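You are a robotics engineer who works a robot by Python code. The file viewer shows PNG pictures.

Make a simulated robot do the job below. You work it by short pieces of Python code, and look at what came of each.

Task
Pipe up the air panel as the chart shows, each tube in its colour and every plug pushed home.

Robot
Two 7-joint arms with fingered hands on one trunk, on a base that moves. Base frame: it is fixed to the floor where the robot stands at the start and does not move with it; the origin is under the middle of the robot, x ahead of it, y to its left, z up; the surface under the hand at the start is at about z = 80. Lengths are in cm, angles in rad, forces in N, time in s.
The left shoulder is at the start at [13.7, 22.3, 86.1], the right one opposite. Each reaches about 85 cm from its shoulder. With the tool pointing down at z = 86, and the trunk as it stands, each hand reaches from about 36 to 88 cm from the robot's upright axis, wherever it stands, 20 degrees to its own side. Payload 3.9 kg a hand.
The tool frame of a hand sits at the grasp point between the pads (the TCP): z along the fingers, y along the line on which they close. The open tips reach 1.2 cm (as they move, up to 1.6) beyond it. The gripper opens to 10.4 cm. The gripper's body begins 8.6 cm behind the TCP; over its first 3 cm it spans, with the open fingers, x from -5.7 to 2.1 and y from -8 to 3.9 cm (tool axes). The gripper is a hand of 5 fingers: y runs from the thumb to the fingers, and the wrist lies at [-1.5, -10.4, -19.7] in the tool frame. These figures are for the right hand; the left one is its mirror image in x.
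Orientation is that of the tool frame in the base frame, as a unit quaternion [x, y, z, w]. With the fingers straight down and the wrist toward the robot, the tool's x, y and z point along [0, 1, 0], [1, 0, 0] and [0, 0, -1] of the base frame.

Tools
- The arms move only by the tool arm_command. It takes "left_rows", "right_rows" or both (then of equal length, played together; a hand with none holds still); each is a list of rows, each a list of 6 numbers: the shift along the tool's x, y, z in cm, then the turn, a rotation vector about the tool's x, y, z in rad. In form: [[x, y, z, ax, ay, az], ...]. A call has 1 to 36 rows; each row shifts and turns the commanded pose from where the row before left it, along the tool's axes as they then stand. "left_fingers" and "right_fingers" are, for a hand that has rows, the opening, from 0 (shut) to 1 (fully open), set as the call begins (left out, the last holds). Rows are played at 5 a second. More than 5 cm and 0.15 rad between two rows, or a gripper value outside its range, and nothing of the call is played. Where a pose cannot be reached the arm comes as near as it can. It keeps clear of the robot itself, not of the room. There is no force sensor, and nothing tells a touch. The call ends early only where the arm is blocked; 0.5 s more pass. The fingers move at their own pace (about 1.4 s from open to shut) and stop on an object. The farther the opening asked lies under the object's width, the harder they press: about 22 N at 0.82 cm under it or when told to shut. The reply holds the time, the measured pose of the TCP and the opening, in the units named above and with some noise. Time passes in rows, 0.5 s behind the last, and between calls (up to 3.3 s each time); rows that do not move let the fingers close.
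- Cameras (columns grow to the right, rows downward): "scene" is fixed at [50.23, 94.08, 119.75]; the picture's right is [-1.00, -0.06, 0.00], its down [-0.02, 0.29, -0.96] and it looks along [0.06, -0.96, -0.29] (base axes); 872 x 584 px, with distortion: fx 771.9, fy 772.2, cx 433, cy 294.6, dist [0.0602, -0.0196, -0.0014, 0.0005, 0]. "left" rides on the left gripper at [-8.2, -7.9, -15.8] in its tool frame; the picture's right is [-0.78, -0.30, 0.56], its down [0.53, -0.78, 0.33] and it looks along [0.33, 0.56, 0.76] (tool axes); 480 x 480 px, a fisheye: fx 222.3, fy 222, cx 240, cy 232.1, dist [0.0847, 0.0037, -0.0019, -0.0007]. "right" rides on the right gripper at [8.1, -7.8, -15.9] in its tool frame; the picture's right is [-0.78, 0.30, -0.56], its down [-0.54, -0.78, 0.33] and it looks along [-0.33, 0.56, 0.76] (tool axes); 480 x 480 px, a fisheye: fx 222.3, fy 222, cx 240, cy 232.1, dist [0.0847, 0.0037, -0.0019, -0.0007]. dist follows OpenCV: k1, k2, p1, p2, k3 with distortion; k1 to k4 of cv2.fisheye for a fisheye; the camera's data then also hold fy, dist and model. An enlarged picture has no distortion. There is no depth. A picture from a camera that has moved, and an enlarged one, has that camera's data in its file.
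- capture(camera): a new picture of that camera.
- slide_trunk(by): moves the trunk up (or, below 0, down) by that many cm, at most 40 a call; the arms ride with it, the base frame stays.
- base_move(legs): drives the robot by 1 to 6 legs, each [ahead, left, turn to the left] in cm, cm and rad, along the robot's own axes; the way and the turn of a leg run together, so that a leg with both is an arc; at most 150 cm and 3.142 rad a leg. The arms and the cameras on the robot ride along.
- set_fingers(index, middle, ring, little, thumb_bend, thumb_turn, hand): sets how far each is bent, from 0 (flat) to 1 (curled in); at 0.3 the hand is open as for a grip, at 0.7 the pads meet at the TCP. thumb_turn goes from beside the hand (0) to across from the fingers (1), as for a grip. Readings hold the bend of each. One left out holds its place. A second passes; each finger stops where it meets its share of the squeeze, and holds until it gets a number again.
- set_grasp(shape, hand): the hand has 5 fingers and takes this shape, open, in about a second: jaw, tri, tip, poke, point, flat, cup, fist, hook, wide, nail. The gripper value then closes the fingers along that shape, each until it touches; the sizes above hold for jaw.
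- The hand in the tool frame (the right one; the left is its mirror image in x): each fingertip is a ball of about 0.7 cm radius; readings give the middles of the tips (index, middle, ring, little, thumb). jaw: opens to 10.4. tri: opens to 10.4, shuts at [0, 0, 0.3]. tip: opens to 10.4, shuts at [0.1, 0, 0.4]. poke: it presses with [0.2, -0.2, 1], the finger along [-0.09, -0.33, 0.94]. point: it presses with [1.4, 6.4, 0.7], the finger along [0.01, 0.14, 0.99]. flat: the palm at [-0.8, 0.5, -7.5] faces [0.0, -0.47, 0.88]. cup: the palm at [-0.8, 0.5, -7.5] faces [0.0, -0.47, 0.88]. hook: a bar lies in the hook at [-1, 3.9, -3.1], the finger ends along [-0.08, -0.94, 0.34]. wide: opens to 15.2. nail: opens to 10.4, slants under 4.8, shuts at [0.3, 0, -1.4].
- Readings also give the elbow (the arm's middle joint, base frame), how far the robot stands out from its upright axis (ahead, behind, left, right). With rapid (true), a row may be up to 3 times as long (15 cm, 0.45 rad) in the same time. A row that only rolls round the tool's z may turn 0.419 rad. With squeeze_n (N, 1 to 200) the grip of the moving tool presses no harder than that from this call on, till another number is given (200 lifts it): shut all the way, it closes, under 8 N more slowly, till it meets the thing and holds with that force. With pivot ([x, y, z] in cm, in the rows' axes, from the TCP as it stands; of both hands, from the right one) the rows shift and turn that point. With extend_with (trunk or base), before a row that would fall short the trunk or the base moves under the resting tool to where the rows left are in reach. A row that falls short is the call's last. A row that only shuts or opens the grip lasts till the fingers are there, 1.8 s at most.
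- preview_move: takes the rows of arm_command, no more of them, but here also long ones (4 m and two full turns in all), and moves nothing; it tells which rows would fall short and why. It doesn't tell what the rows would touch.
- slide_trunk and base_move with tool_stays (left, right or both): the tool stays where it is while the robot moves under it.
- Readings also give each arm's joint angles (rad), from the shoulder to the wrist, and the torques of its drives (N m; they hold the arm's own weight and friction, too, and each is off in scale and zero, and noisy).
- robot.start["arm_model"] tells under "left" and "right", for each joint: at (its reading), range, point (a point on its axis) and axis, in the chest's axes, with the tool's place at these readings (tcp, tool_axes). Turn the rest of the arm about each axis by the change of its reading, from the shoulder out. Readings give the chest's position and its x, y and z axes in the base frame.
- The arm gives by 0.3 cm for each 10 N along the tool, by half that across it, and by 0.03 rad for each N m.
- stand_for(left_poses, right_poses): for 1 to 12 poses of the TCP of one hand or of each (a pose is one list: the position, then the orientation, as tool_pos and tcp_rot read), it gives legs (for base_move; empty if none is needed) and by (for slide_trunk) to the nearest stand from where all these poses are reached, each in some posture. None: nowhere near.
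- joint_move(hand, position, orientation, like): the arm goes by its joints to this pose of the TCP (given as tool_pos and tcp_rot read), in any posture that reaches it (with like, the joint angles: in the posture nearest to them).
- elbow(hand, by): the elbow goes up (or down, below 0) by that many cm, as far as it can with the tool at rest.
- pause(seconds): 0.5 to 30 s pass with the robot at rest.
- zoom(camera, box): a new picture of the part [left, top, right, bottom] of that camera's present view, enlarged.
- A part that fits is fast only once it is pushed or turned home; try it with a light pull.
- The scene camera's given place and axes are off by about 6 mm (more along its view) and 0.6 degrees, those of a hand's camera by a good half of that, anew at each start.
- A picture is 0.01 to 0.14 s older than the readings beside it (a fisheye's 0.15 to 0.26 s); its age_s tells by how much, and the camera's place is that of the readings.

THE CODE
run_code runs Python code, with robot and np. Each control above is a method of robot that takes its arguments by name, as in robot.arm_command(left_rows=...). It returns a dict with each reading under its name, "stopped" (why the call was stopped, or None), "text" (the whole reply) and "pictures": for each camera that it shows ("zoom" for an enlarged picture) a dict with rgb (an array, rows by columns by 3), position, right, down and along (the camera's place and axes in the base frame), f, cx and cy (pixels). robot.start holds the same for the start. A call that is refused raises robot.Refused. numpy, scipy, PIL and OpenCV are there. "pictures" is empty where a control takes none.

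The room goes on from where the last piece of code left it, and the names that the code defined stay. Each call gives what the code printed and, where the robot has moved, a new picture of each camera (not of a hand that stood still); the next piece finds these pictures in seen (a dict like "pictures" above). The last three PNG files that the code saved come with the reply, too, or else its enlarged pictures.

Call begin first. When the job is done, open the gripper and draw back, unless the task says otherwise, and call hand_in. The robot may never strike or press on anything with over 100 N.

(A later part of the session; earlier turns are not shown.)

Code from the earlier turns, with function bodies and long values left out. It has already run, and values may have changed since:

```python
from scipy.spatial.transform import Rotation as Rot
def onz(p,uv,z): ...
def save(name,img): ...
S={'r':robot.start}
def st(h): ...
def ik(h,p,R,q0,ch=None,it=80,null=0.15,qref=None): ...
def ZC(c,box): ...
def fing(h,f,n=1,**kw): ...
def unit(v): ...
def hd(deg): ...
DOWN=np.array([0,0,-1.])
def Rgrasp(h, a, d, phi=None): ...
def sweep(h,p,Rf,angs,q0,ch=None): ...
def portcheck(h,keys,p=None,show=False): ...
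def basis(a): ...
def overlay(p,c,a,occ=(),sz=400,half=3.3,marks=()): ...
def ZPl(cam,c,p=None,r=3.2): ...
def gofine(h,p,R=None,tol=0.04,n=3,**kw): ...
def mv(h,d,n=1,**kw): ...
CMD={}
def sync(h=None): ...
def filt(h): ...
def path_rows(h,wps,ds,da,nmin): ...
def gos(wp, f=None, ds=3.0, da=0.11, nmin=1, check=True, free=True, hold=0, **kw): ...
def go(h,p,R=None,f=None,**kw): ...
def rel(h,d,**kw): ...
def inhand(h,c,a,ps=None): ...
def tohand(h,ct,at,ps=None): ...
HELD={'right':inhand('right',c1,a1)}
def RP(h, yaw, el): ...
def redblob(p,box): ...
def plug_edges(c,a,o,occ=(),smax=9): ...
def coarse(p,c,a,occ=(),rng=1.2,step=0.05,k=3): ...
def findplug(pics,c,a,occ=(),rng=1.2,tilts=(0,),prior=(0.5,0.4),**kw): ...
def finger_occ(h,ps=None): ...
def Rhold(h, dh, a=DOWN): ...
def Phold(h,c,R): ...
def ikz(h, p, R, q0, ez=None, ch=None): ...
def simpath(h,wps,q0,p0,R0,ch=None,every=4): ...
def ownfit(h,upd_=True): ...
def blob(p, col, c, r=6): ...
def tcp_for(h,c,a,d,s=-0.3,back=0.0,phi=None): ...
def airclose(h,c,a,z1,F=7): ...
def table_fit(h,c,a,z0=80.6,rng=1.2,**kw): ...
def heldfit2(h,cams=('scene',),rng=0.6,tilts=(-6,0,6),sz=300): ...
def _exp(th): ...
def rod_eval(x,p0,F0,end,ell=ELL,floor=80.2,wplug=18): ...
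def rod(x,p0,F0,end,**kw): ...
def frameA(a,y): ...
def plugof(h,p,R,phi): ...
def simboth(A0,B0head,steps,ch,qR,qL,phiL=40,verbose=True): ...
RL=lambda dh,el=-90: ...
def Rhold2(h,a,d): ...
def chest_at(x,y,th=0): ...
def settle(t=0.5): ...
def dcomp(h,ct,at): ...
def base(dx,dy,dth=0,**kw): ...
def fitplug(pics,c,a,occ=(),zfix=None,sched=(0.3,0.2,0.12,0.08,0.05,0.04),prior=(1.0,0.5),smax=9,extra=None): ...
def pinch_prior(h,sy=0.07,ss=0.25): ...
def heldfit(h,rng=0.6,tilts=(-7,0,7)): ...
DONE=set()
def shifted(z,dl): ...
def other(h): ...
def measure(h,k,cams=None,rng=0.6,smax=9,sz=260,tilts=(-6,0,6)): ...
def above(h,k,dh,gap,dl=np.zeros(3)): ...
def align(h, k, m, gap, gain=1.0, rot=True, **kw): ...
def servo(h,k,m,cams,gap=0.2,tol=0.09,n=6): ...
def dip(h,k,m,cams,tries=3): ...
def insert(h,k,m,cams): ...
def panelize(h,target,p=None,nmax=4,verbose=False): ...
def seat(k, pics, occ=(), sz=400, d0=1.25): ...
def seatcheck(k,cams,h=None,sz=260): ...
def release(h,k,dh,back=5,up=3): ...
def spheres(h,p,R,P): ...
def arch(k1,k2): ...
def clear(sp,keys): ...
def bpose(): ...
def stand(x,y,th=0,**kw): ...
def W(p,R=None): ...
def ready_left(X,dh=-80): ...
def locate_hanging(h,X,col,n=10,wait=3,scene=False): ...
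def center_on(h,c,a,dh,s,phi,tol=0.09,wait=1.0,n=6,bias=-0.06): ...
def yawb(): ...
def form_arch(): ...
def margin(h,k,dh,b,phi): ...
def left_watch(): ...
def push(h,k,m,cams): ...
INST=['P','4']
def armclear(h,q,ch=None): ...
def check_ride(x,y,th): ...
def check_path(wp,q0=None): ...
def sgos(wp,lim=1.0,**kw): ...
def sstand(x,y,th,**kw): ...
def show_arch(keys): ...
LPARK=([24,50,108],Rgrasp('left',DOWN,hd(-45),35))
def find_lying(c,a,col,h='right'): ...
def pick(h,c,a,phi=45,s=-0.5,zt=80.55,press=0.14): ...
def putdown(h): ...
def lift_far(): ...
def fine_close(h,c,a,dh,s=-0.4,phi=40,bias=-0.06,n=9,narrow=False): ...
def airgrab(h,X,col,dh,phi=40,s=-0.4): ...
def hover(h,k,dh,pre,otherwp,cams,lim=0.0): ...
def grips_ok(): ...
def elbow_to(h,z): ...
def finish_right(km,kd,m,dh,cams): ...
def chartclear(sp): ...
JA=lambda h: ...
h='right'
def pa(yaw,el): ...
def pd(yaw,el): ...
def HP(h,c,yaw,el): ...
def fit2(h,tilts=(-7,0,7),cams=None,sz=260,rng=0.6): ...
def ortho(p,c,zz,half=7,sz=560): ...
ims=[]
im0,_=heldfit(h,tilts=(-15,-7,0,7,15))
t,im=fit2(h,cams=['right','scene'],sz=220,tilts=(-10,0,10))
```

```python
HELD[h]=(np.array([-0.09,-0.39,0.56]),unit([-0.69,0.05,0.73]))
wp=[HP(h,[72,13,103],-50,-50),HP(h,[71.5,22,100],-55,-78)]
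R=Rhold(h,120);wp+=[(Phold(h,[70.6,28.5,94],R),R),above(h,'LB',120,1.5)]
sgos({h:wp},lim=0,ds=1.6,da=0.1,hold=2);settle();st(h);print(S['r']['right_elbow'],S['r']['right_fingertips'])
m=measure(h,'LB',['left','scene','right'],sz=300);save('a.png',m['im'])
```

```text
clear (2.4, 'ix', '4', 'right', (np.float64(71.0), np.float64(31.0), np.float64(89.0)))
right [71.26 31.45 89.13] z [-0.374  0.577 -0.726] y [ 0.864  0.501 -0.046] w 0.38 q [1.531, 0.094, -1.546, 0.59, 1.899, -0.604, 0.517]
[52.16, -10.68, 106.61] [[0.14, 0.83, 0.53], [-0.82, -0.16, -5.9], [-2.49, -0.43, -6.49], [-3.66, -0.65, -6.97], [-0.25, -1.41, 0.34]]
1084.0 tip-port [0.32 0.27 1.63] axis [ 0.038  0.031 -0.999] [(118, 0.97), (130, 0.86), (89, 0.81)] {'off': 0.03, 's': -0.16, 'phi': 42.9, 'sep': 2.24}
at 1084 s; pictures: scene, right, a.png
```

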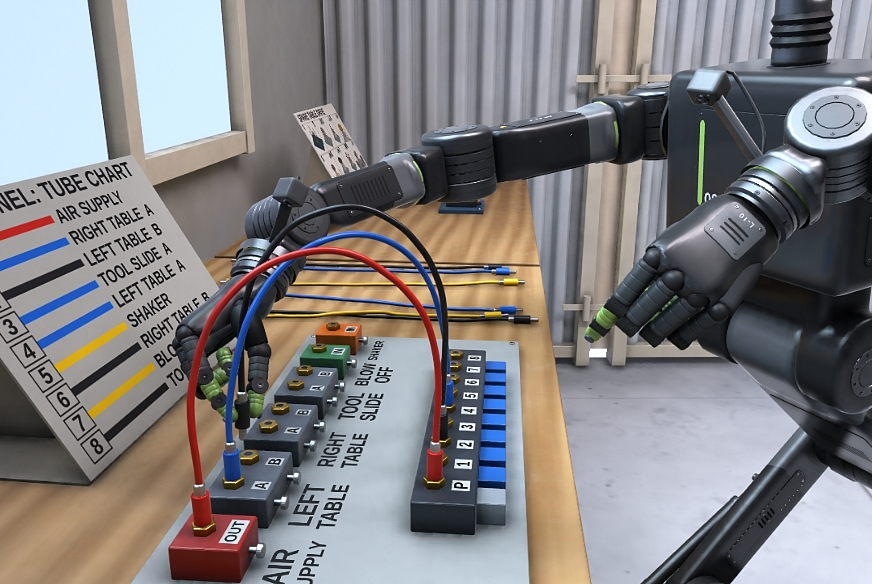

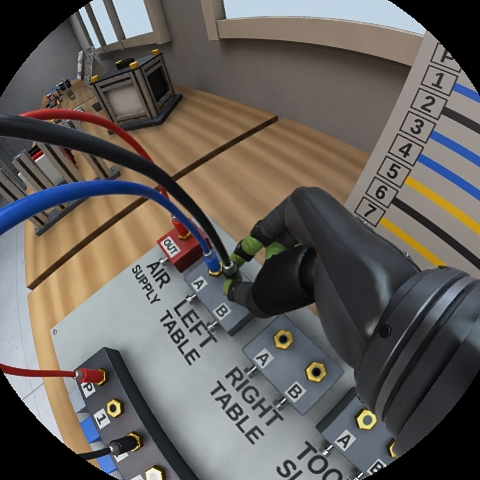

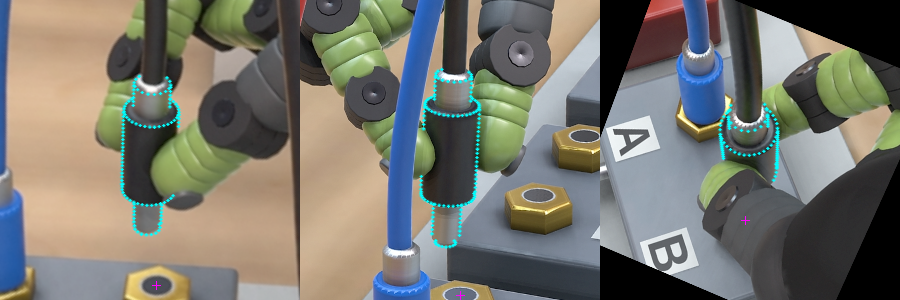

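```python
stand(11,-4.5,0.5,tool_stays='right');settle();st(h)
cams=['left','scene','right']
m=measure(h,'LB',cams,sz=300)
ok=finish_right('2','LB',m,120,cams);print(ok,INST,DONE)
```

```text
base [11.29, -4.52, 0.502] []
right [71.33 31.44 89.13] z [-0.374  0.577 -0.726] y [ 0.864  0.501 -0.046] w 0.38 q [1.606, 0.269, -1.723, 0.935, 1.833, -0.489, 0.782]
1086.8 tip-port [0.12 0.12 1.74] axis [-0.044 -0.031 -0.999] [(124, 0.96), (123, 0.89), (92, 0.88)] {'off': 0.19, 's': -0.02, 'phi': 43.6, 'sep': 2.24}
  reached within [-0.02 -0.16 -0.05]
1088.6 tip-port [ 0.08 -0.02  0.42] axis [ 0.009  0.015 -1.   ] [(121, 0.94), (129, 0.88), (93, 0.84)] {'off': 0.17, 's': -0.01, 'phi': 43.2, 'sep': 2.24}
1089.8 tip-port [0.01 0.06 0.25] axis [ 0.006  0.023 -1.   ] [(119, 0.93), (127, 0.89), (91, 0.84)] {'off': -0.04, 's': -0.09, 'phi': 43.0, 'sep': 2.24}
1092.2 tip-port [ 0.   -0.02 -0.43] axis [ 0.024  0.014 -1.   ] [(102, 0.95), (107, 0.89), (90, 0.86)] {'off': 0.05, 's': -0.05, 'phi': 44.0, 'sep': 2.11}
LB depth 1.33 [ 0.007  0.017 -1.   ] [(98, 0.95), (97, 0.93)]
   lag [-0.04  0.11  0.66]
HOME
clear (6.9, 'ix', '2', 'right', (np.float64(74.0), np.float64(24.0), np.float64(91.0)))
LB depth 1.33 [ 0.005  0.02  -1.   ] [(116, 0.97), (112, 0.96)]
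2 depth 1.31 [ 0.01  -0.002 -1.   ] [(115, 0.94), (113, 0.93)]
True ['P', '4', '2'] {'LB', 'LA', 'AS', '2', 'P', '4'}
at 1104 s; pictures: scene, right, left, a.png
```

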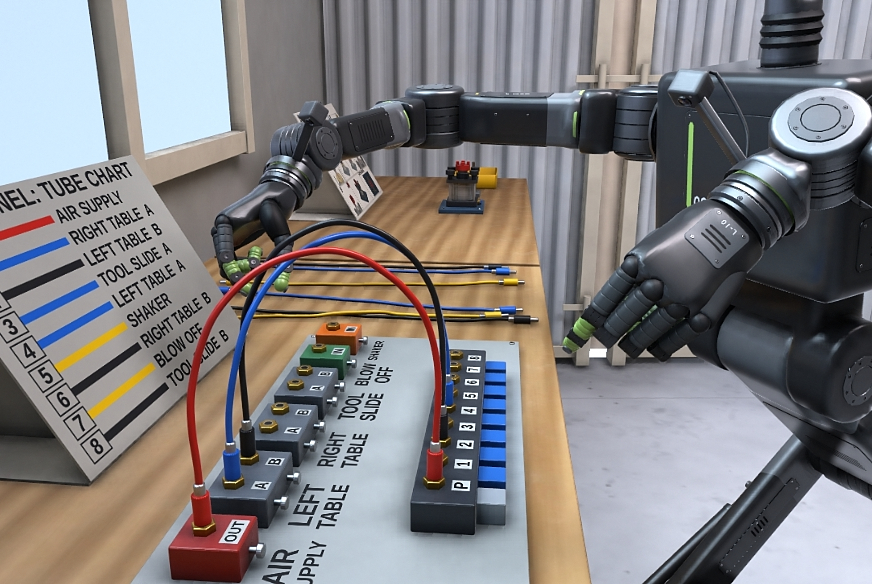

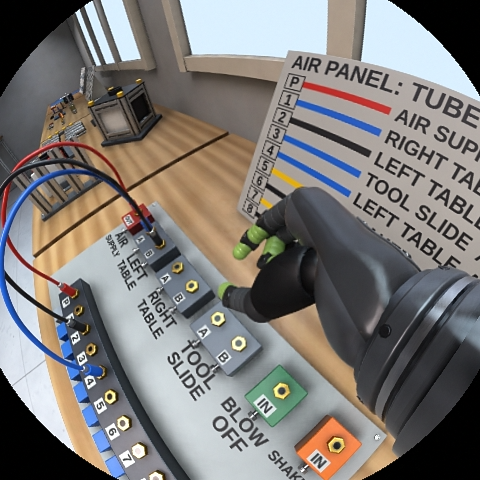

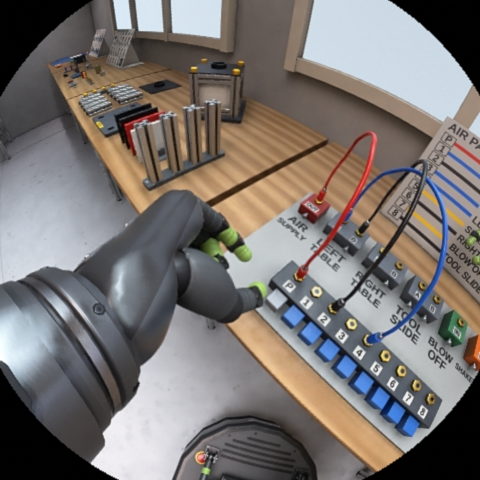

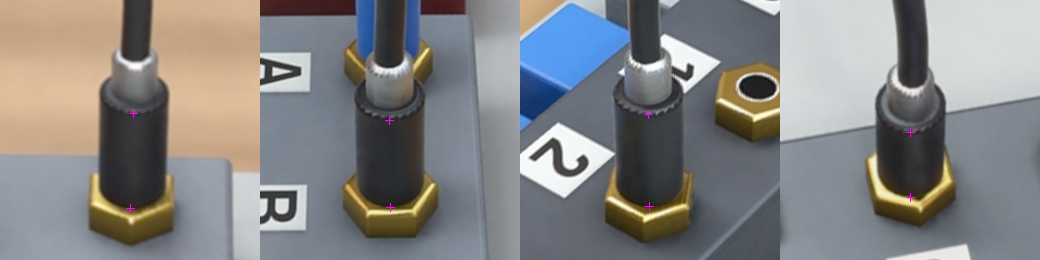

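```python
def to_pick(x,y):
    sgos({'left':[(W([43,40,102]),None),W(*LPARK)],'right':[(W([58,-28,102]),None),W([62,-26,100],RP('right',-10,-5))]},ds=2.5,f={'right':0.21})
    sstand(x,y,0);st('right')
to_pick(20,-8.5)
z=ZPl('right',[92,-32,80.5],r=14);save('a.png',z['rgb'])
zs=ZPl('scene',[46,-32,80.5],r=14);save('b.png',zs['rgb'])
```

```text
clear (12.9, 'ix', 'P', 'left', (np.float64(39.0), np.float64(39.0), np.float64(100.0)))
ride clear (12.4, 'ix', 'P', 'left', np.float64(1.0))
base [19.67, -8.8, 0.005] []
right [ 82.   -34.49 100.04] z [ 0.632 -0.11  -0.767] y [ 0.168  0.986 -0.002] w 2.12 q [1.717, 1.0, -1.464, 1.574, 1.723, -0.813, -1.107]
at 1112 s; pictures: scene, right, left, a.png, b.png
```

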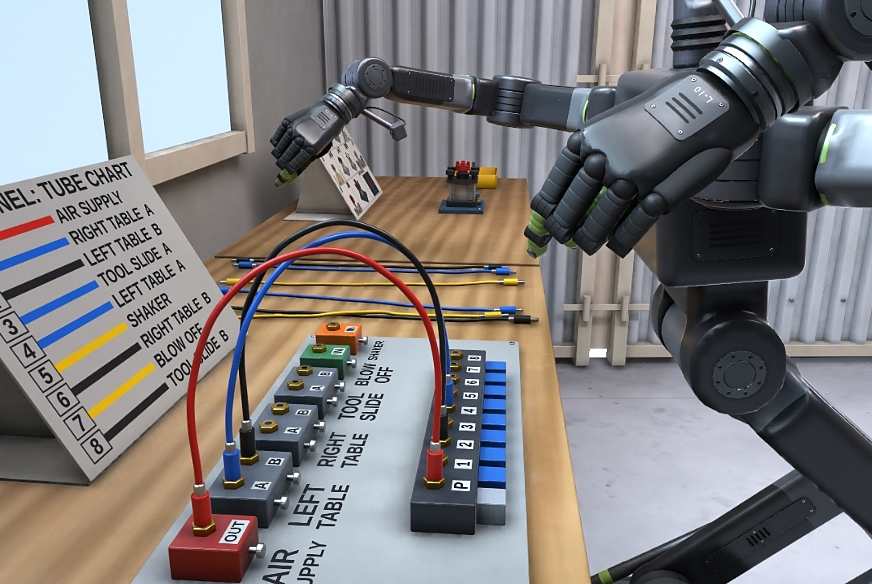

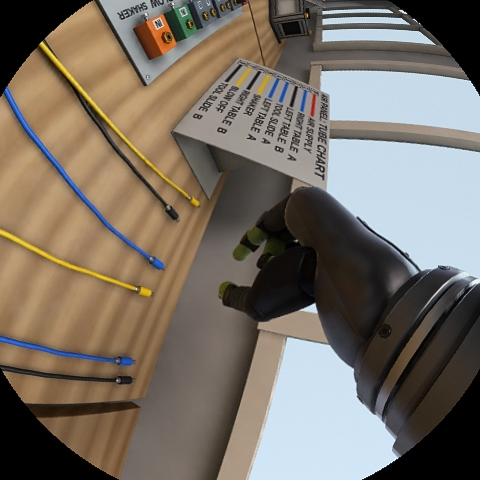

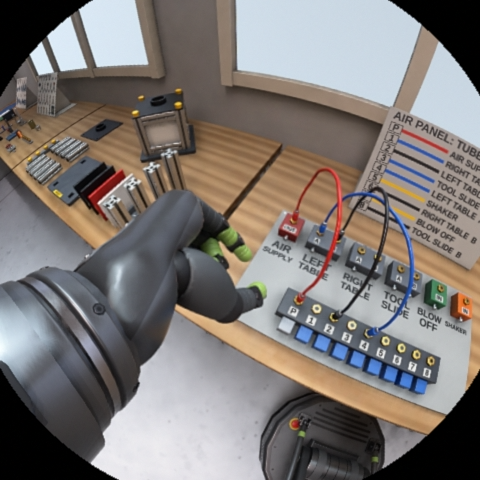

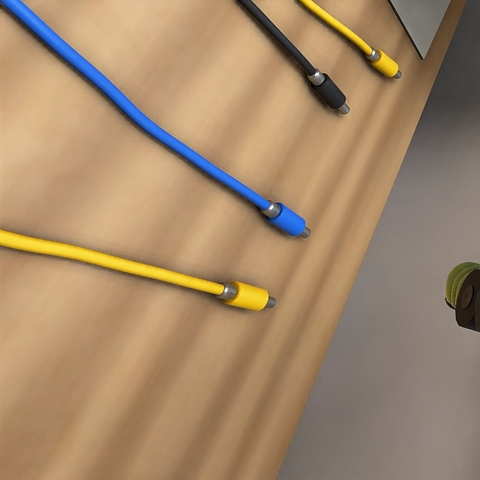

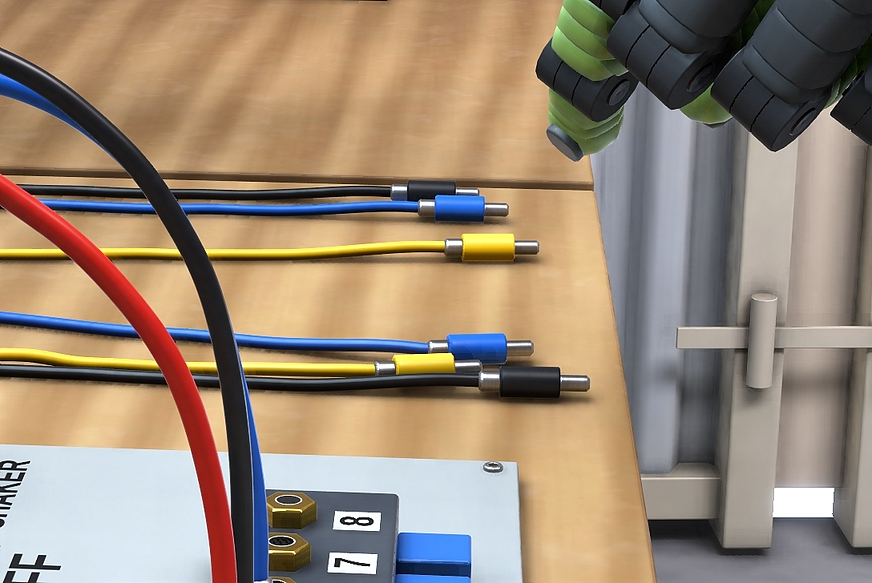

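```python
c=onz(z,np.array([290,220.]),80.58);a=unit(onz(z,np.array([306,233.]),80.58)-onz(z,np.array([268,208.]),80.58));print(c,a)
c,a=find_lying(c,a,'blue')
print(pick('right',c,a,press=0.25));print(S['r']['right_fingertips'])
```

```text
[ 94.583 -32.296  80.58 ] [ 1.    -0.031  0.   ]
clear (55.4, 'ix', '4', 'right', (np.float64(83.0), np.float64(-34.0), np.float64(98.0)))
[ 94.014 -32.427  80.579] [ 0.999 -0.032 -0.012] [(131, 0.96)]
hover [ 93.879 -32.598  80.711] [ 0.999 -0.031 -0.011] [(127, 0.96)]
down [0.062 0.042 0.127] [-0.21  -0.071  0.765] [(112, 0.95)] {'off': 0.06, 's': -0.43, 'phi': 44.7, 'sep': 3.89}
right 1124.7 [-0.05 -0.02  0.7 ] [-0.72 -0.02  0.7 ] [(86, 0.97)] {'off': 0.13, 's': -0.27, 'phi': 45.8, 'sep': 2.3}
{'off': 0.13, 's': -0.27, 'phi': 45.8, 'sep': 2.3}
[[0.08, 1.08, 0.49], [-0.94, -0.21, -5.92], [-2.49, -0.43, -6.52], [-3.67, -0.49, -7.09], [0.04, -1.22, 0.3]]
at 1125 s; pictures: scene, right, a.png
```

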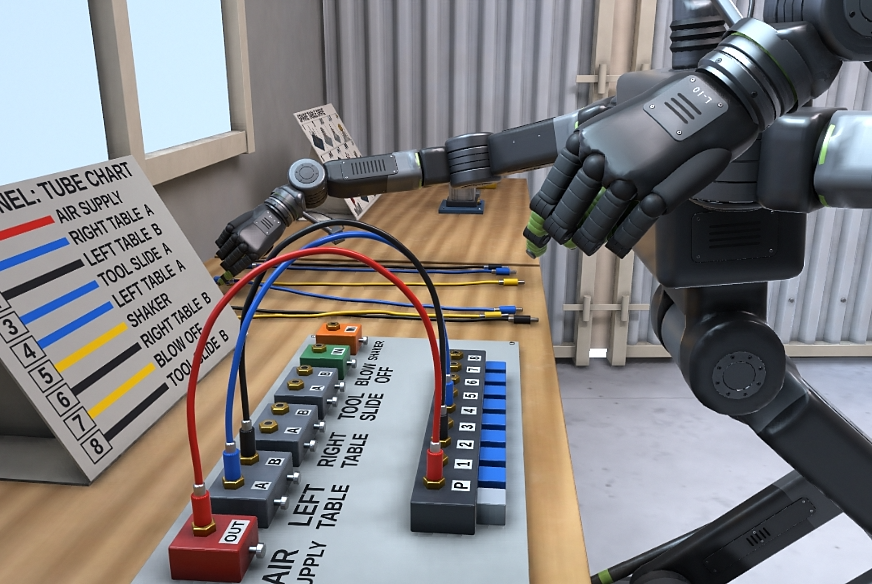

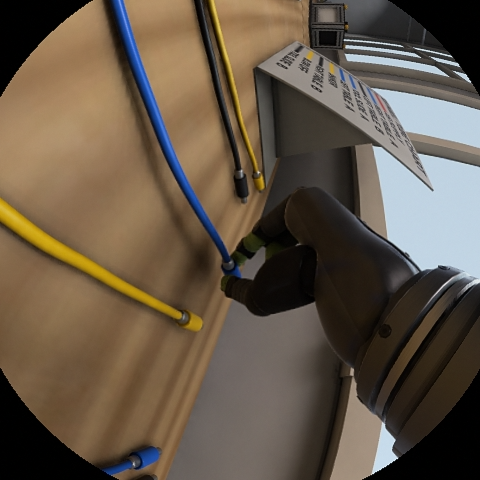

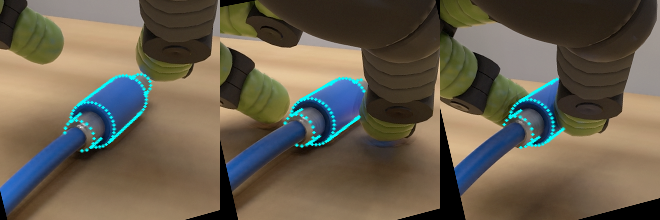

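```python
X=lift_far();settle(8);im,_=heldfit('right');save('b.png',im)
ok=airgrab('left',X,'blue',-80);print(ok)
```

```text
base [8.48, -25.29, 0.001] []
right [ 62.21 -34.9  142.92] z [ 0.798 -0.46   0.389] y [0.499 0.867 0.001] w 0.5 q [1.916, 0.438, -0.946, 1.885, 0.279, -1.354, -0.796]
clear (10.1, 'ix', '4', 'left', (np.float64(46.0), np.float64(15.0), np.float64(106.0)))
left [ 58.76 -21.6   95.  ] z [ 0.11  -0.632 -0.767] y [ 0.985  0.173 -0.002] w 3.01 q [1.239, 0.723, -1.107, 2.135, 0.747, -1.211, 1.744]
right 1156.3 [-0.03 -0.05  0.92] [-0.76 -0.03  0.65] [(73, 0.88)] {'off': 0.33, 's': -0.38, 'phi': 49.8, 'sep': 2.27}
1157.3 [ 61.19 -34.13  92.92] moving 0.00 [(136, 0.96)]
near [ 61.438 -34.265  92.998] [(129, 0.95)]
off d,y,z -0.11 -0.11 -0.05 moving 0.01 [(125, 0.98)]
off d,y,z -0.06 -0.03 -0.05 moving 0.11 [(101, 1.0)]
left 1166.7 [ 0.3  -0.01  0.78] [0.63 0.03 0.78] [(89, 0.98)] {'off': -0.05, 's': -0.51, 'phi': 38.8, 'sep': 2.58}
left 1167.5 [0.25 0.1  0.72] [0.58 0.11 0.81] [(84, 0.85)] {'off': -0.06, 's': -0.44, 'phi': 35.7, 'sep': 2.26}
right 1167.5 [0.05 0.08 0.78] [-0.79 -0.05  0.61] [(72, 0.89)] {'off': 0.28, 's': -0.21, 'phi': 52.0, 'sep': 2.12}
GRIP True
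True
at 1168 s; pictures: scene, right, left, b.png, a.png
```

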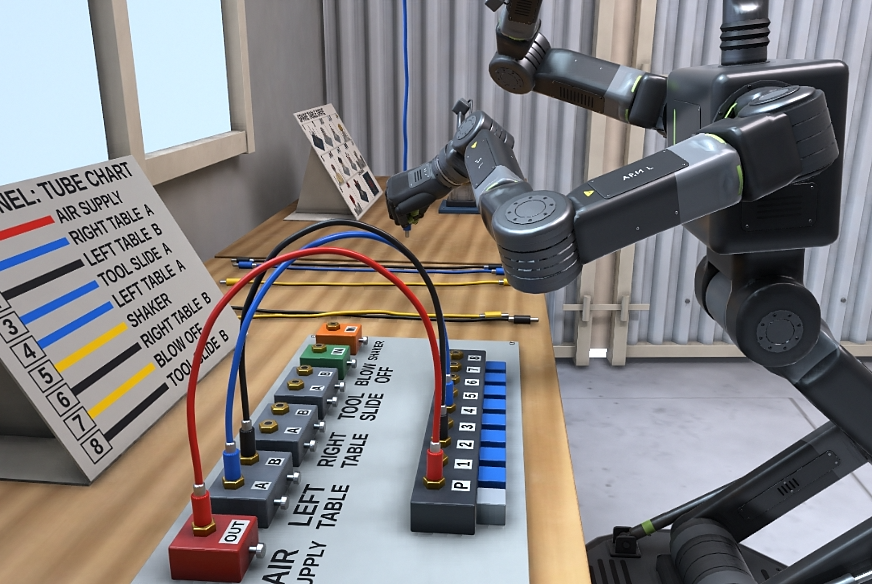

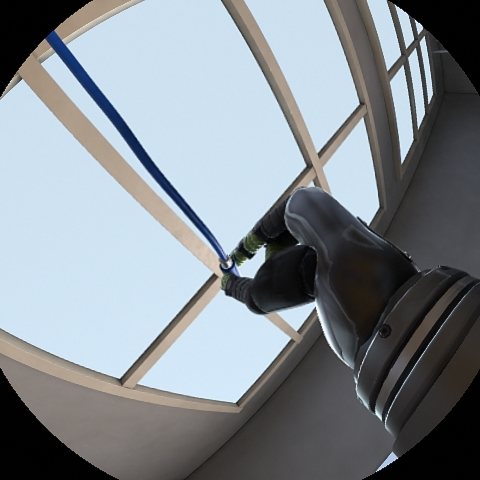

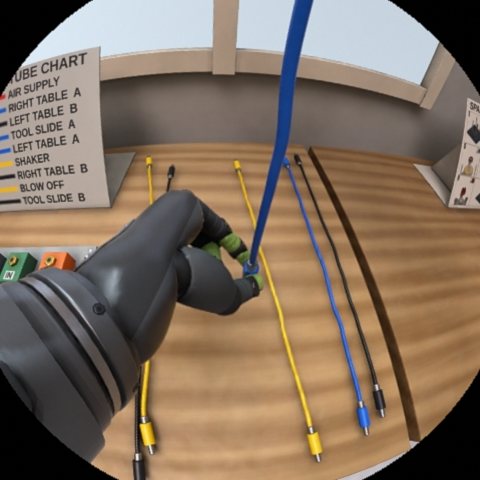

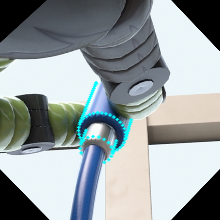

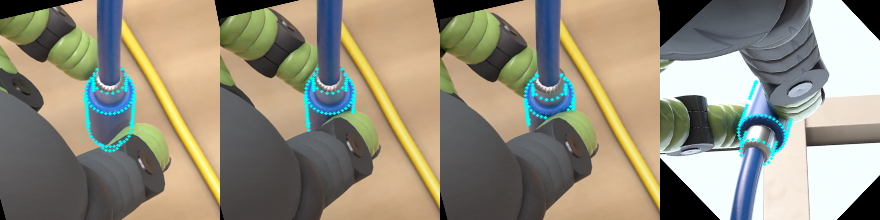

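```python
form_arch();grips_ok();sstand(10,-6,0.5);st('left');st('right');print(S['r']['right_elbow'],S['r']['right_fingertips'])
```

```text
right [ 72.57 -35.15 112.96] z [ 0.001  0.79  -0.613] y [0.998 0.037 0.05 ] w 0.57 q [1.295, 0.326, -0.279, 1.374, 1.084, -1.44, 0.775]
left [ 62.38 -15.3  112.82] z [ 0.116 -0.579 -0.807] y [ 0.934  0.339 -0.108] w 0.81 q [1.655, 0.658, -0.923, 1.834, 1.185, -1.602, 1.632]
right 1178.0 [0.04 0.02 0.69] [-0.76 -0.06  0.65] [(86, 0.91)] {'off': 0.2, 's': -0.17, 'phi': 49.5, 'sep': 2.2}
left 1178.0 [0.36 0.07 0.53] [ 0.62 -0.02  0.78] [(83, 0.98)] {'off': -0.25, 's': -0.33, 'phi': 38.4, 'sep': 2.26}
ride clear (7.9, 'ix', '2', 'left', np.float64(0.92))
base [10.38, -5.61, 0.504] []
left [ 52.65  28.64 112.93] z [ 0.382 -0.45  -0.808] y [ 0.652  0.75  -0.11 ] w 0.82 q [1.655, 0.658, -0.923, 1.834, 1.185, -1.602, 1.632]
right [ 71.15  16.08 113.09] z [-0.381  0.691 -0.614] y [0.856 0.514 0.049] w 0.56 q [1.295, 0.328, -0.279, 1.375, 1.082, -1.442, 0.775]
[55.15, -17.68, 101.2] [[0.08, 1.08, 0.49], [-0.94, -0.21, -5.92], [-2.49, -0.43, -6.52], [-3.67, -0.49, -7.09], [0.13, -1.01, 0.3]]
at 1181 s; pictures: scene, right, left, b.png
```

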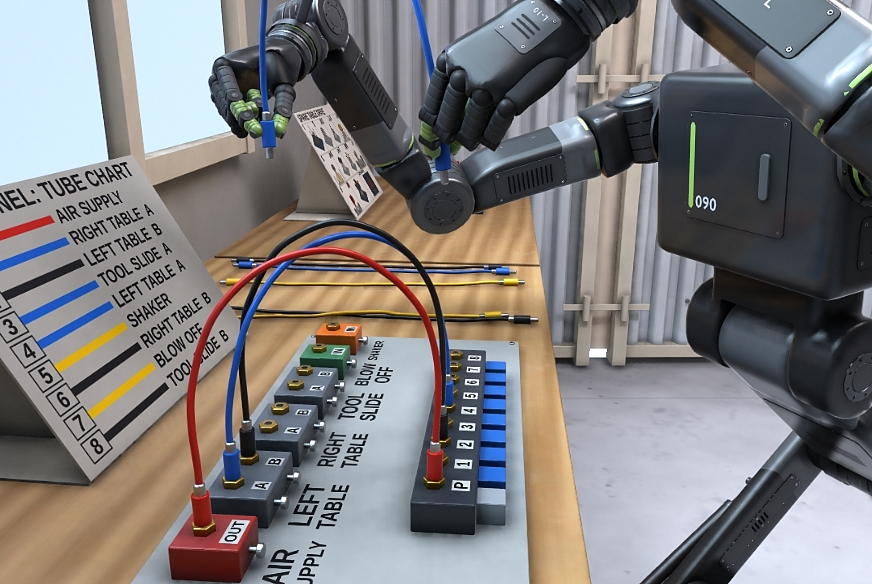

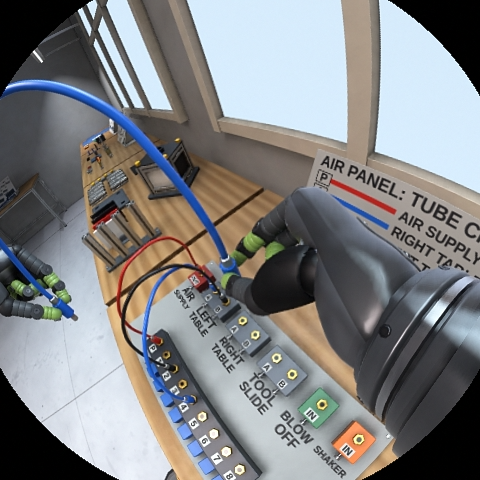

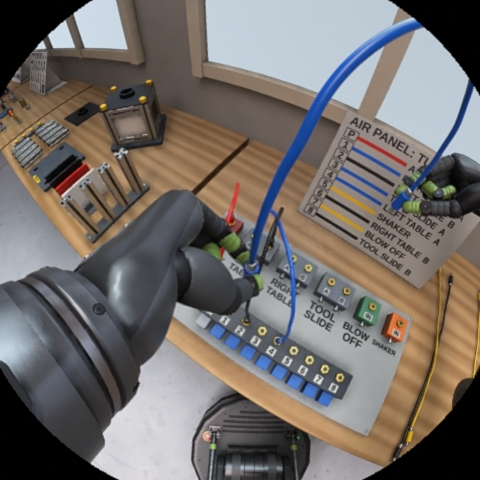

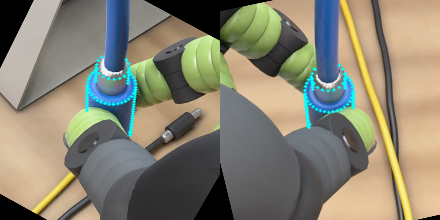

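```python
elbow_to('right',115)
m=hover('right','RA',114,[([70.5,17,104],None),([70.4,21.7,94],None)],[([46,31,112],Rhold('left',-38)),([45,31,104],Rhold('left',-32))],['left','scene','right'])
print(S['r']['right_elbow'])
```

```text
right elbow [56.5, -29.6, 115.38] [1.834, 0.745, -1.419, 1.374, 1.862, -0.778, 0.848]
clear (4.8, 'ix', '2', 'right', (np.float64(71.0), np.float64(25.0), np.float64(89.0)))
left [ 44.89  31.16 104.06] z [ 0.533 -0.32  -0.784] y [0.531 0.848 0.015] w 0.76 q [1.386, 0.972, -0.93, 2.309, 0.927, -1.51, 1.902]
right [70.64 24.61 88.8 ] z [-0.273  0.71  -0.649] y [0.913 0.405 0.058] w 0.51 q [1.515, 0.534, -1.655, 1.314, 1.159, -0.33, 1.41]
1188.4 tip-port [0.04 0.16 1.21] axis [ 0.012 -0.015 -1.   ] [(116, 0.98), (137, 0.87), (83, 0.94)] {'off': 0.49, 's': -0.4, 'phi': 50.5, 'sep': 2.2}
[56.93, -22.69, 106.13]
at 1188 s; pictures: scene, right, left, a.png
```

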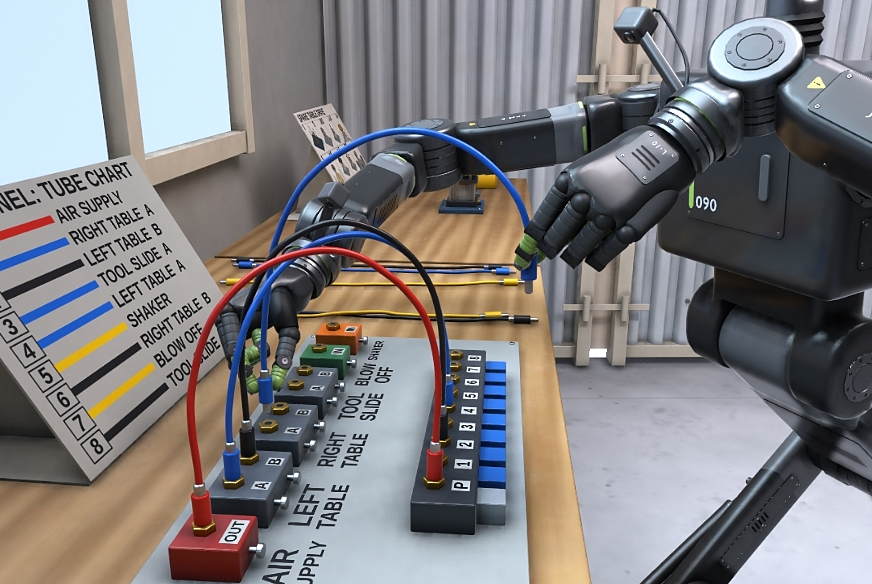

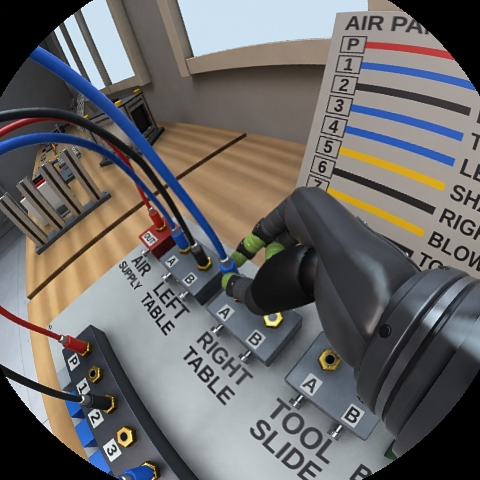

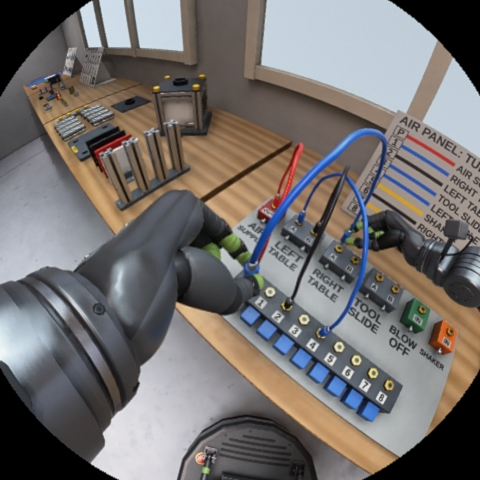

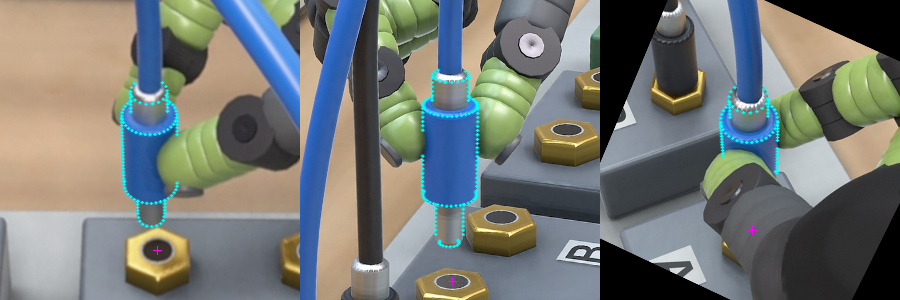

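```python
cams=['left','scene','right']
align(h,'RA',m,0.25);m=measure(h,'RA',cams,rng=0.5);assert dcomp(h,*HELD[h])['sep']>1.8
m,ok=dip(h,'RA',m,cams,tries=1);print(ok);save('a.png',m['im']);print(S['r']['right_fingertips'])
```

```text
reached within [ 0.07 -0.02  0.1 ]
1190.1 tip-port [ 0.09 -0.13  0.16] axis [ 0.012 -0.013 -1.   ] [(117, 0.97), (136, 0.92), (83, 0.9)] {'off': 0.39, 's': -0.43, 'phi': 50.4, 'sep': 2.2}
1191.5 tip-port [-0.03  0.06  0.22] axis [ 0.011 -0.009 -1.   ] [(115, 0.97), (134, 0.88), (84, 0.95)] {'off': 0.31, 's': -0.3, 'phi': 50.2, 'sep': 2.2}
1193.9 tip-port [-0.01 -0.   -0.37] axis [ 0.077 -0.018 -0.997] [(99, 0.95), (112, 0.96), (80, 0.91)] {'off': 0.48, 's': -0.29, 'phi': 52.1, 'sep': 2.12}
True
[[0.25, 1.04, 0.53], [-0.94, -0.21, -5.92], [-2.49, -0.43, -6.52], [-3.67, -0.49, -7.09], [0.12, -1.08, 0.25]]
at 1194 s; pictures: scene, right, a.png
```

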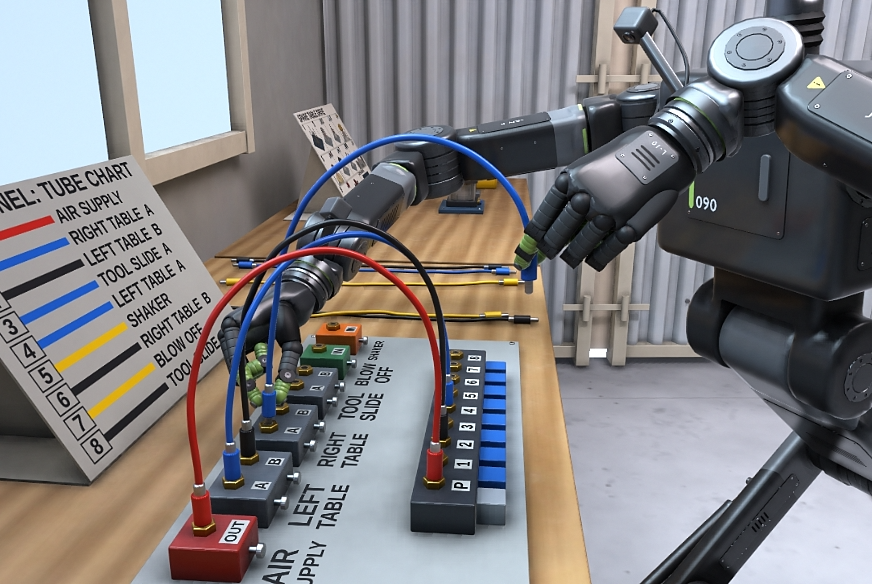

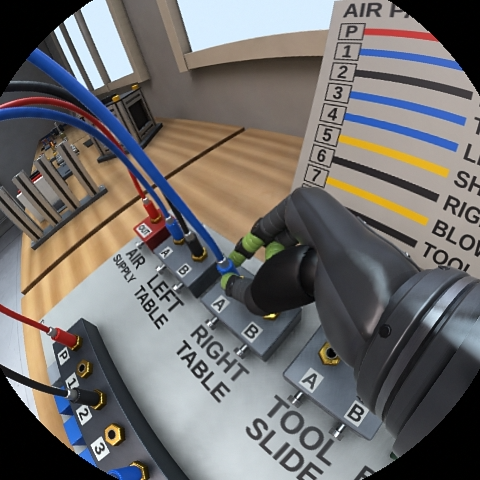

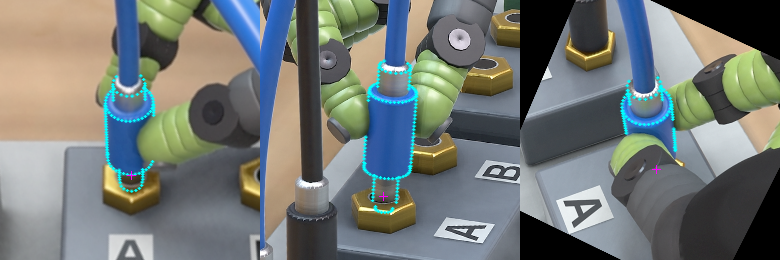

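```python
rel(h,[0.17,0.03,-0.25],ds=0.15,hold=1,free=False);m['tip']=m['tip']-[0,0,0.25]
m,ok=push(h,'RA',m,cams);print(ok,S['r']['right_fingertips']);save('a.png',m['im'])
```

```text
RA depth 1.18 [ 0.025 -0.027 -0.999] [(56, 0.95), (76, 0.78)]
   lag [-0.05 -0.12  0.18]
RA depth 1.17 [ 0.037 -0.026 -0.999] [(61, 0.92), (78, 0.76)]
   lag [-0.05 -0.29  0.33]
RA depth 1.16 [ 0.003  0.02  -1.   ] [(56, 0.86), (75, 0.73)]
   lag [-0.09 -0.21  0.78]
RA depth 1.19 [ 0.028 -0.012 -1.   ] [(62, 0.89), (71, 0.77)]
   lag [-0.1  -0.25  1.04]
False [[0.26, 0.37, 0.36], [-0.94, -0.32, -5.82], [-2.48, -0.4, -6.49], [-3.71, -0.59, -7.03], [-0.18, -0.31, 0.2]]
at 1208 s; pictures: scene, right, a.png
```

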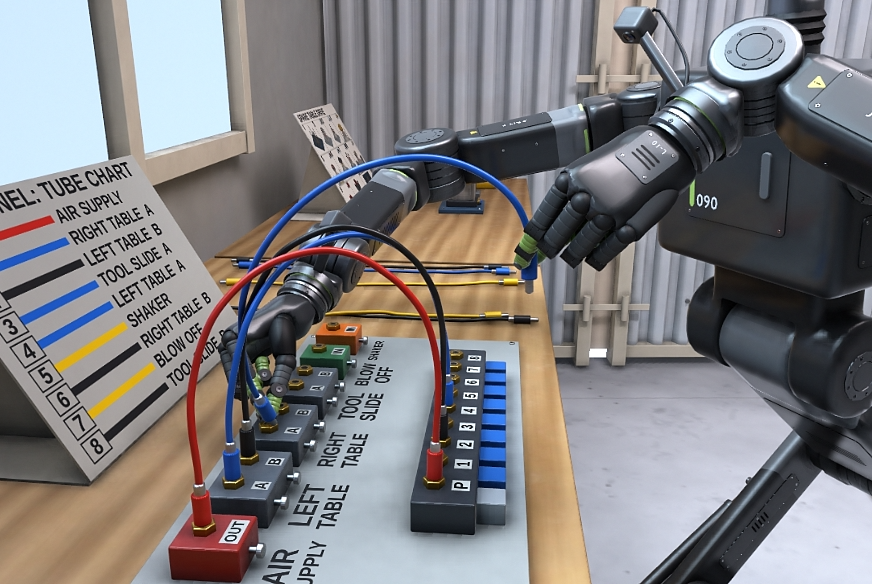

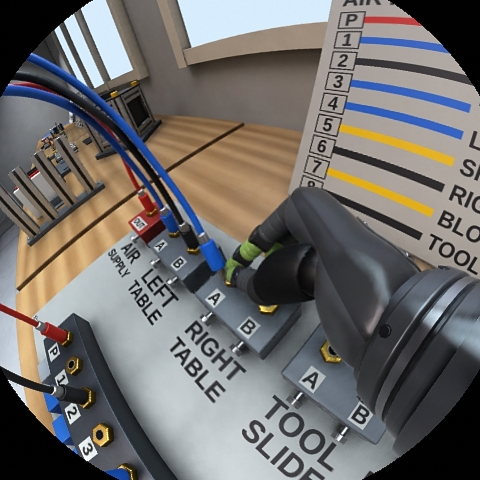

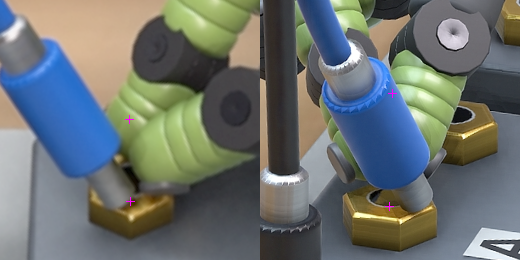

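```python
HELD.pop('right',None)
rel(h,-hd(114)*1.5+[0,0,1.2],ds=0.5,free=False);rel(h,-hd(114)*6+[0,0,4],ds=1.5)
sgos({'right':[(np.array([72,2,100.]),None),(W([56,-34,100]),Rgrasp('right',DOWN,hd(yawb()+80),40))]},f={'right':0.27},ds=2.5);st('right')
im,_=heldfit('left');save('b.png',im)
def simpath(h,wp,ch=None,q=None,p0=None,R0=None):
    q=JA(h) if q is None else q
    p0,R0=CMD[h]['p'],CMD[h]['R'];rows=path_rows(h,wp,2.5,0.12,1)[0];out=[]
    for r in rows:
        p0=p0+R0@np.array(r[:3]);R0=R0@Rot.from_rotvec(r[3:]).as_matrix();q,err,mg,P=ik(h,p0,R0,q,ch,it=16,null=0.02);out.append((p0.round(0).tolist(),q.round(2).tolist(),round(float(err),2),P[3].round(0).tolist()))
    return out
y=yawb()
wpL=[HP('left',W([50,12,114]),y+95,-85),HP('left',W([54,2,120]),y+65,-35),HP('left',W([56,-2,132]),y+45,20),HP('left',W([54,-4,143]),y+25,66)]
for o in simpath('left',wpL)[::3]: print(o)
```

```text
clear (14.3, 'ix', '2', 'right', (np.float64(74.0), np.float64(16.0), np.float64(92.0)))
right [75.67 -8.53 99.98] z [-0.207  0.612 -0.764] y [0.946 0.323 0.002] w 2.93 q [1.742, 1.316, -1.555, 1.641, 1.831, -0.763, 0.653]
left 1215.8 [0.18 0.05 0.61] [ 0.66 -0.04  0.75] [(82, 0.9)] {'off': -0.05, 's': -0.3, 'phi': 41.5, 'sep': 2.25}
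([46.0, 31.0, 106.0], [1.43, 0.95, -0.91, 2.24, 1.01, -1.47, 1.78], 0.0, [8.0, 48.0, 107.0])
([48.0, 30.0, 112.0], [1.57, 0.88, -0.87, 2.02, 1.27, -1.42, 1.45], 0.0, [10.0, 47.0, 110.0])
([50.0, 28.0, 116.0], [1.74, 0.7, -0.94, 1.82, 1.33, -1.52, 1.16], 0.0, [16.0, 45.0, 114.0])
([53.0, 25.0, 118.0], [1.91, 0.5, -1.06, 1.62, 1.32, -1.62, 0.9], 0.0, [21.0, 42.0, 119.0])
([56.0, 23.0, 120.0], [2.04, 0.3, -1.18, 1.4, 1.3, -1.67, 0.61], 0.0, [24.0, 37.0, 123.0])
([57.0, 21.0, 123.0], [2.17, 0.17, -1.28, 1.29, 1.23, -1.67, 0.38], 0.0, [26.0, 32.0, 127.0])
([59.0, 20.0, 127.0], [2.27, 0.09, -1.38, 1.27, 1.14, -1.64, 0.19], 0.0, [26.0, 29.0, 130.0])
([60.0, 19.0, 131.0], [2.35, 0.04, -1.46, 1.28, 1.03, -1.57, -0.0], 0.0, [25.0, 27.0, 131.0])
([60.0, 18.0, 135.0], [2.4, 0.07, -1.53, 1.42, 0.88, -1.47, -0.09], 0.0, [24.0, 28.0, 133.0])
([60.0, 18.0, 139.0], [2.43, 0.15, -1.58, 1.57, 0.67, -1.34, -0.15], 0.0, [22.0, 29.0, 133.0])
([59.0, 17.0, 143.0], [2.43, 0.23, -1.62, 1.67, 0.44, -1.16, -0.22], 0.0, [20.0, 32.0, 133.0])
at 1216 s; pictures: scene, right, b.png
```

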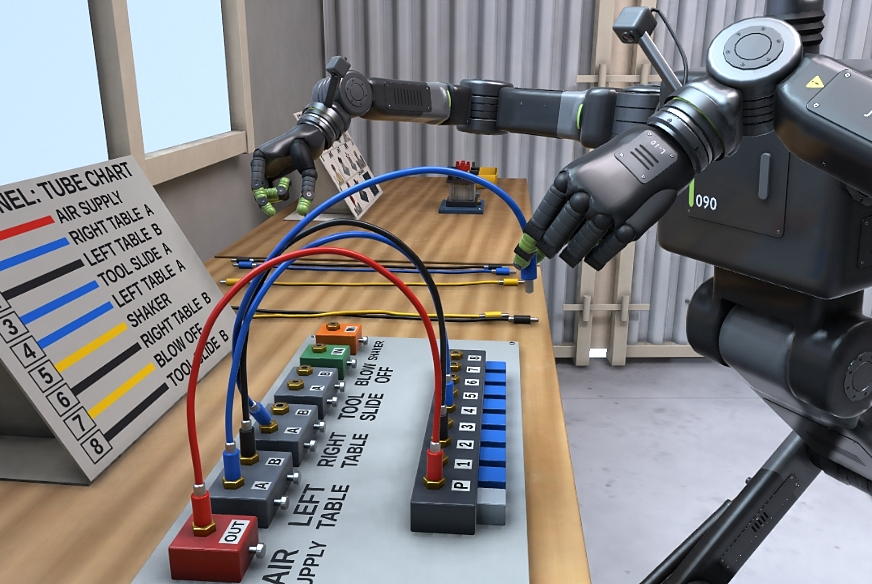

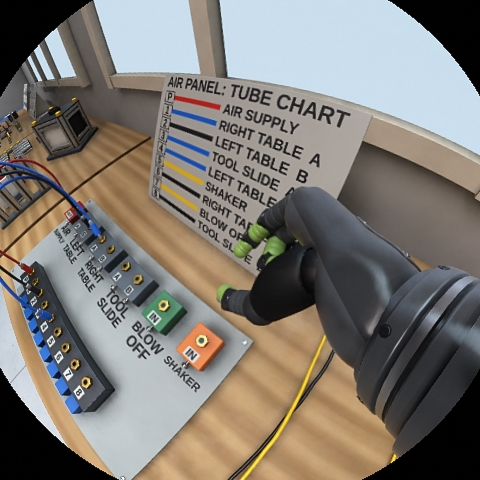

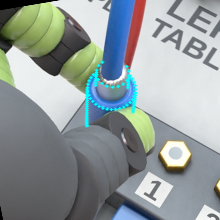

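```python
sgos({'left':wpL[:2]},ds=1.5,da=0.09)
r=robot.capture(camera='scene');save('a.png',r['pictures']['scene']['rgb'])
gos({'left':wpL[2:]},ds=1.5,da=0.09,hold=1);st('left')
im,_=heldfit('left');save('b.png',im)
```

```text
clear (8.7, 'ix', '2', 'left', (np.float64(46.0), np.float64(31.0), np.float64(106.0)))
left [ 59.27  16.7  142.52] z [0.564 0.714 0.414] y [ 0.795 -0.606 -0.037] w 0.78 q [2.419, 0.243, -1.593, 1.682, 0.428, -1.173, -0.239]
left 1226.4 [ 0.1  -0.04  0.75] [ 0.66 -0.01  0.75] [(70, 0.76)] {'off': 0.1, 's': -0.34, 'phi': 41.3, 'sep': 2.07}
at 1226 s; pictures: scene, left, a.png, b.png
```

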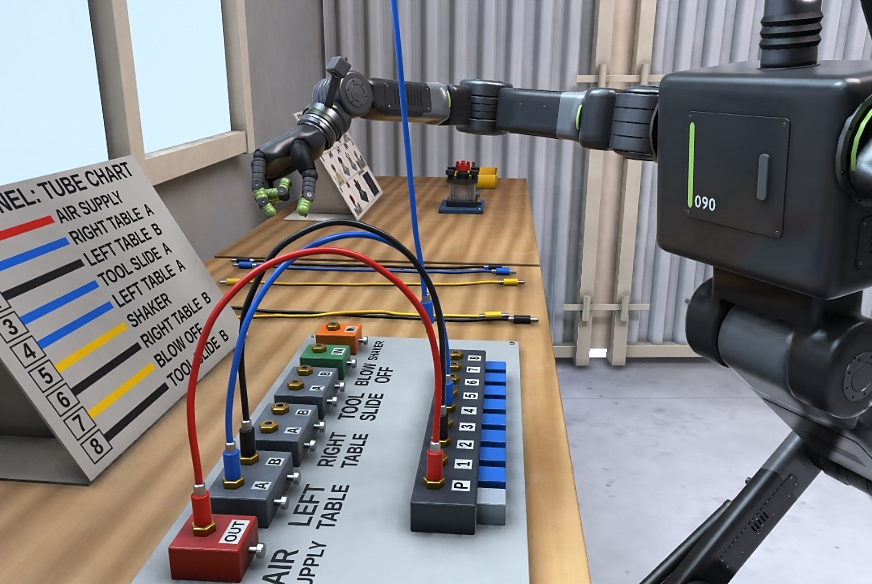

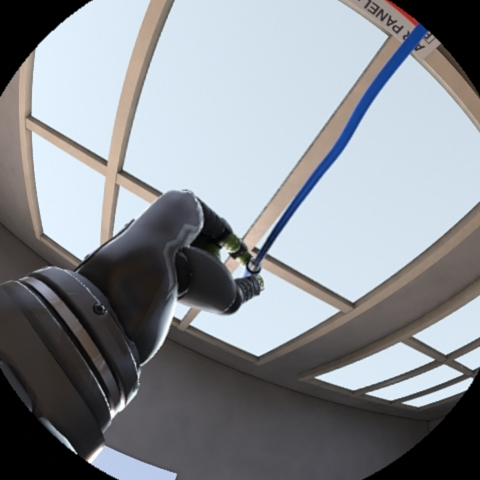

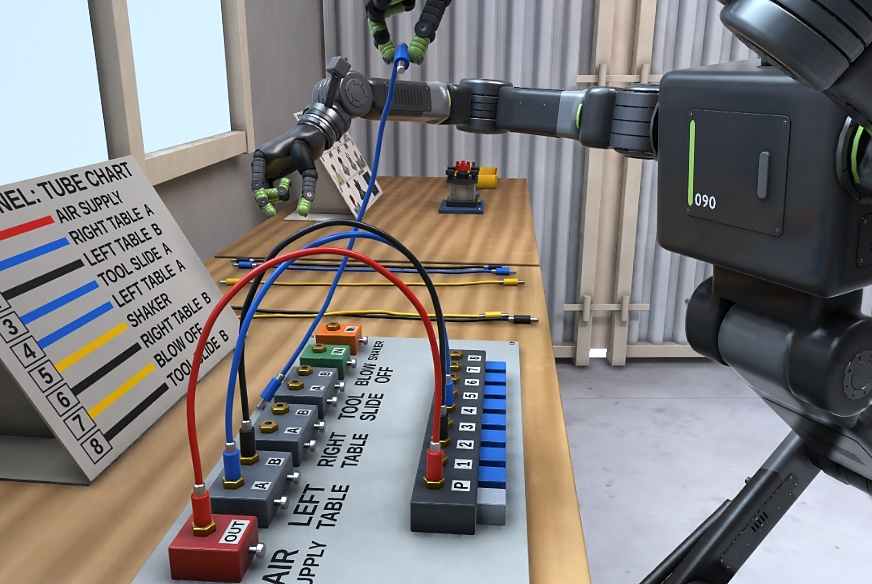

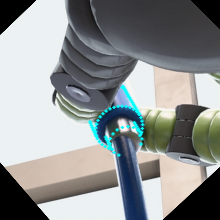

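```python
y=yawb()
gos({'right':[(W([50,-24,102]),Rgrasp('right',DOWN,hd(y+80),43))]},ds=2.5)
stand(9,-11.5,0);stand(9,-25,0,tool_stays='left');st('left')
cL,aL=tohand('left',*HELD['left']);X=np.array([cL[0]-1.5,cL[1]-1.0,93.2]);print(cL,X)
p,R=tcp_for('right',X,DOWN,hd(80),back=12,phi=43);sgos({'right':[(p+[0,0,1],R)]},f={'right':0.27},hold=1);st('right')
settle(10);im,_=heldfit('left');save('b.png',im)
ok=airgrab('right',X,'blue',80,phi=43);print(ok)
```

```text
base [9.08, -11.76, 0.002] []
base [8.7, -25.12, -0.003] []
left [ 62.64 -16.02 142.56] z [0.839 0.352 0.415] y [ 0.403 -0.915 -0.037] w 0.8 q [2.409, 0.635, -1.613, 1.92, 0.433, -1.025, -0.297]
[ 63.213 -15.742 142.962] [ 61.713 -16.742  93.2  ]
clear (47.3, 'th', '4', 'right', (np.float64(60.0), np.float64(-29.0), np.float64(95.0)))
right [ 59.56 -29.02  94.81] z [ 0.119  0.673 -0.729] y [ 0.985 -0.173  0.001] w 2.93 q [1.595, 0.817, -1.548, 2.117, 0.754, -0.923, 2.0]
left 1251.3 [0.11 0.02 0.66] [ 0.73 -0.01  0.69] [(83, 0.87)] {'off': 0.07, 's': -0.28, 'phi': 46.7, 'sep': 2.15}
1252.3 [ 61.89 -16.57  92.96] moving 0.00 [(135, 0.99)]
near [ 61.856 -16.146  92.868] [(129, 0.97)]
off d,y,z -0.25 -0.08 0.06 moving 0.01 [(126, 0.95)]
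off d,y,z -0.49 -0.19 -0.14 moving 0.45 [(110, 0.94)]
off d,y,z -0.47 -0.21 -0.12 moving 0.02 [(110, 0.94)]
off d,y,z 0.4 0.21 0.06 moving 0.01 [(96, 0.96)]
off d,y,z 0.16 0.04 0.12 moving 0.01 [(99, 0.95)]
off d,y,z -0.92 -0.94 0.1 moving 0.69 [(66, 0.77)]
NOT closed
False
at 1269 s; pictures: scene, right, left, b.png, a.png
```

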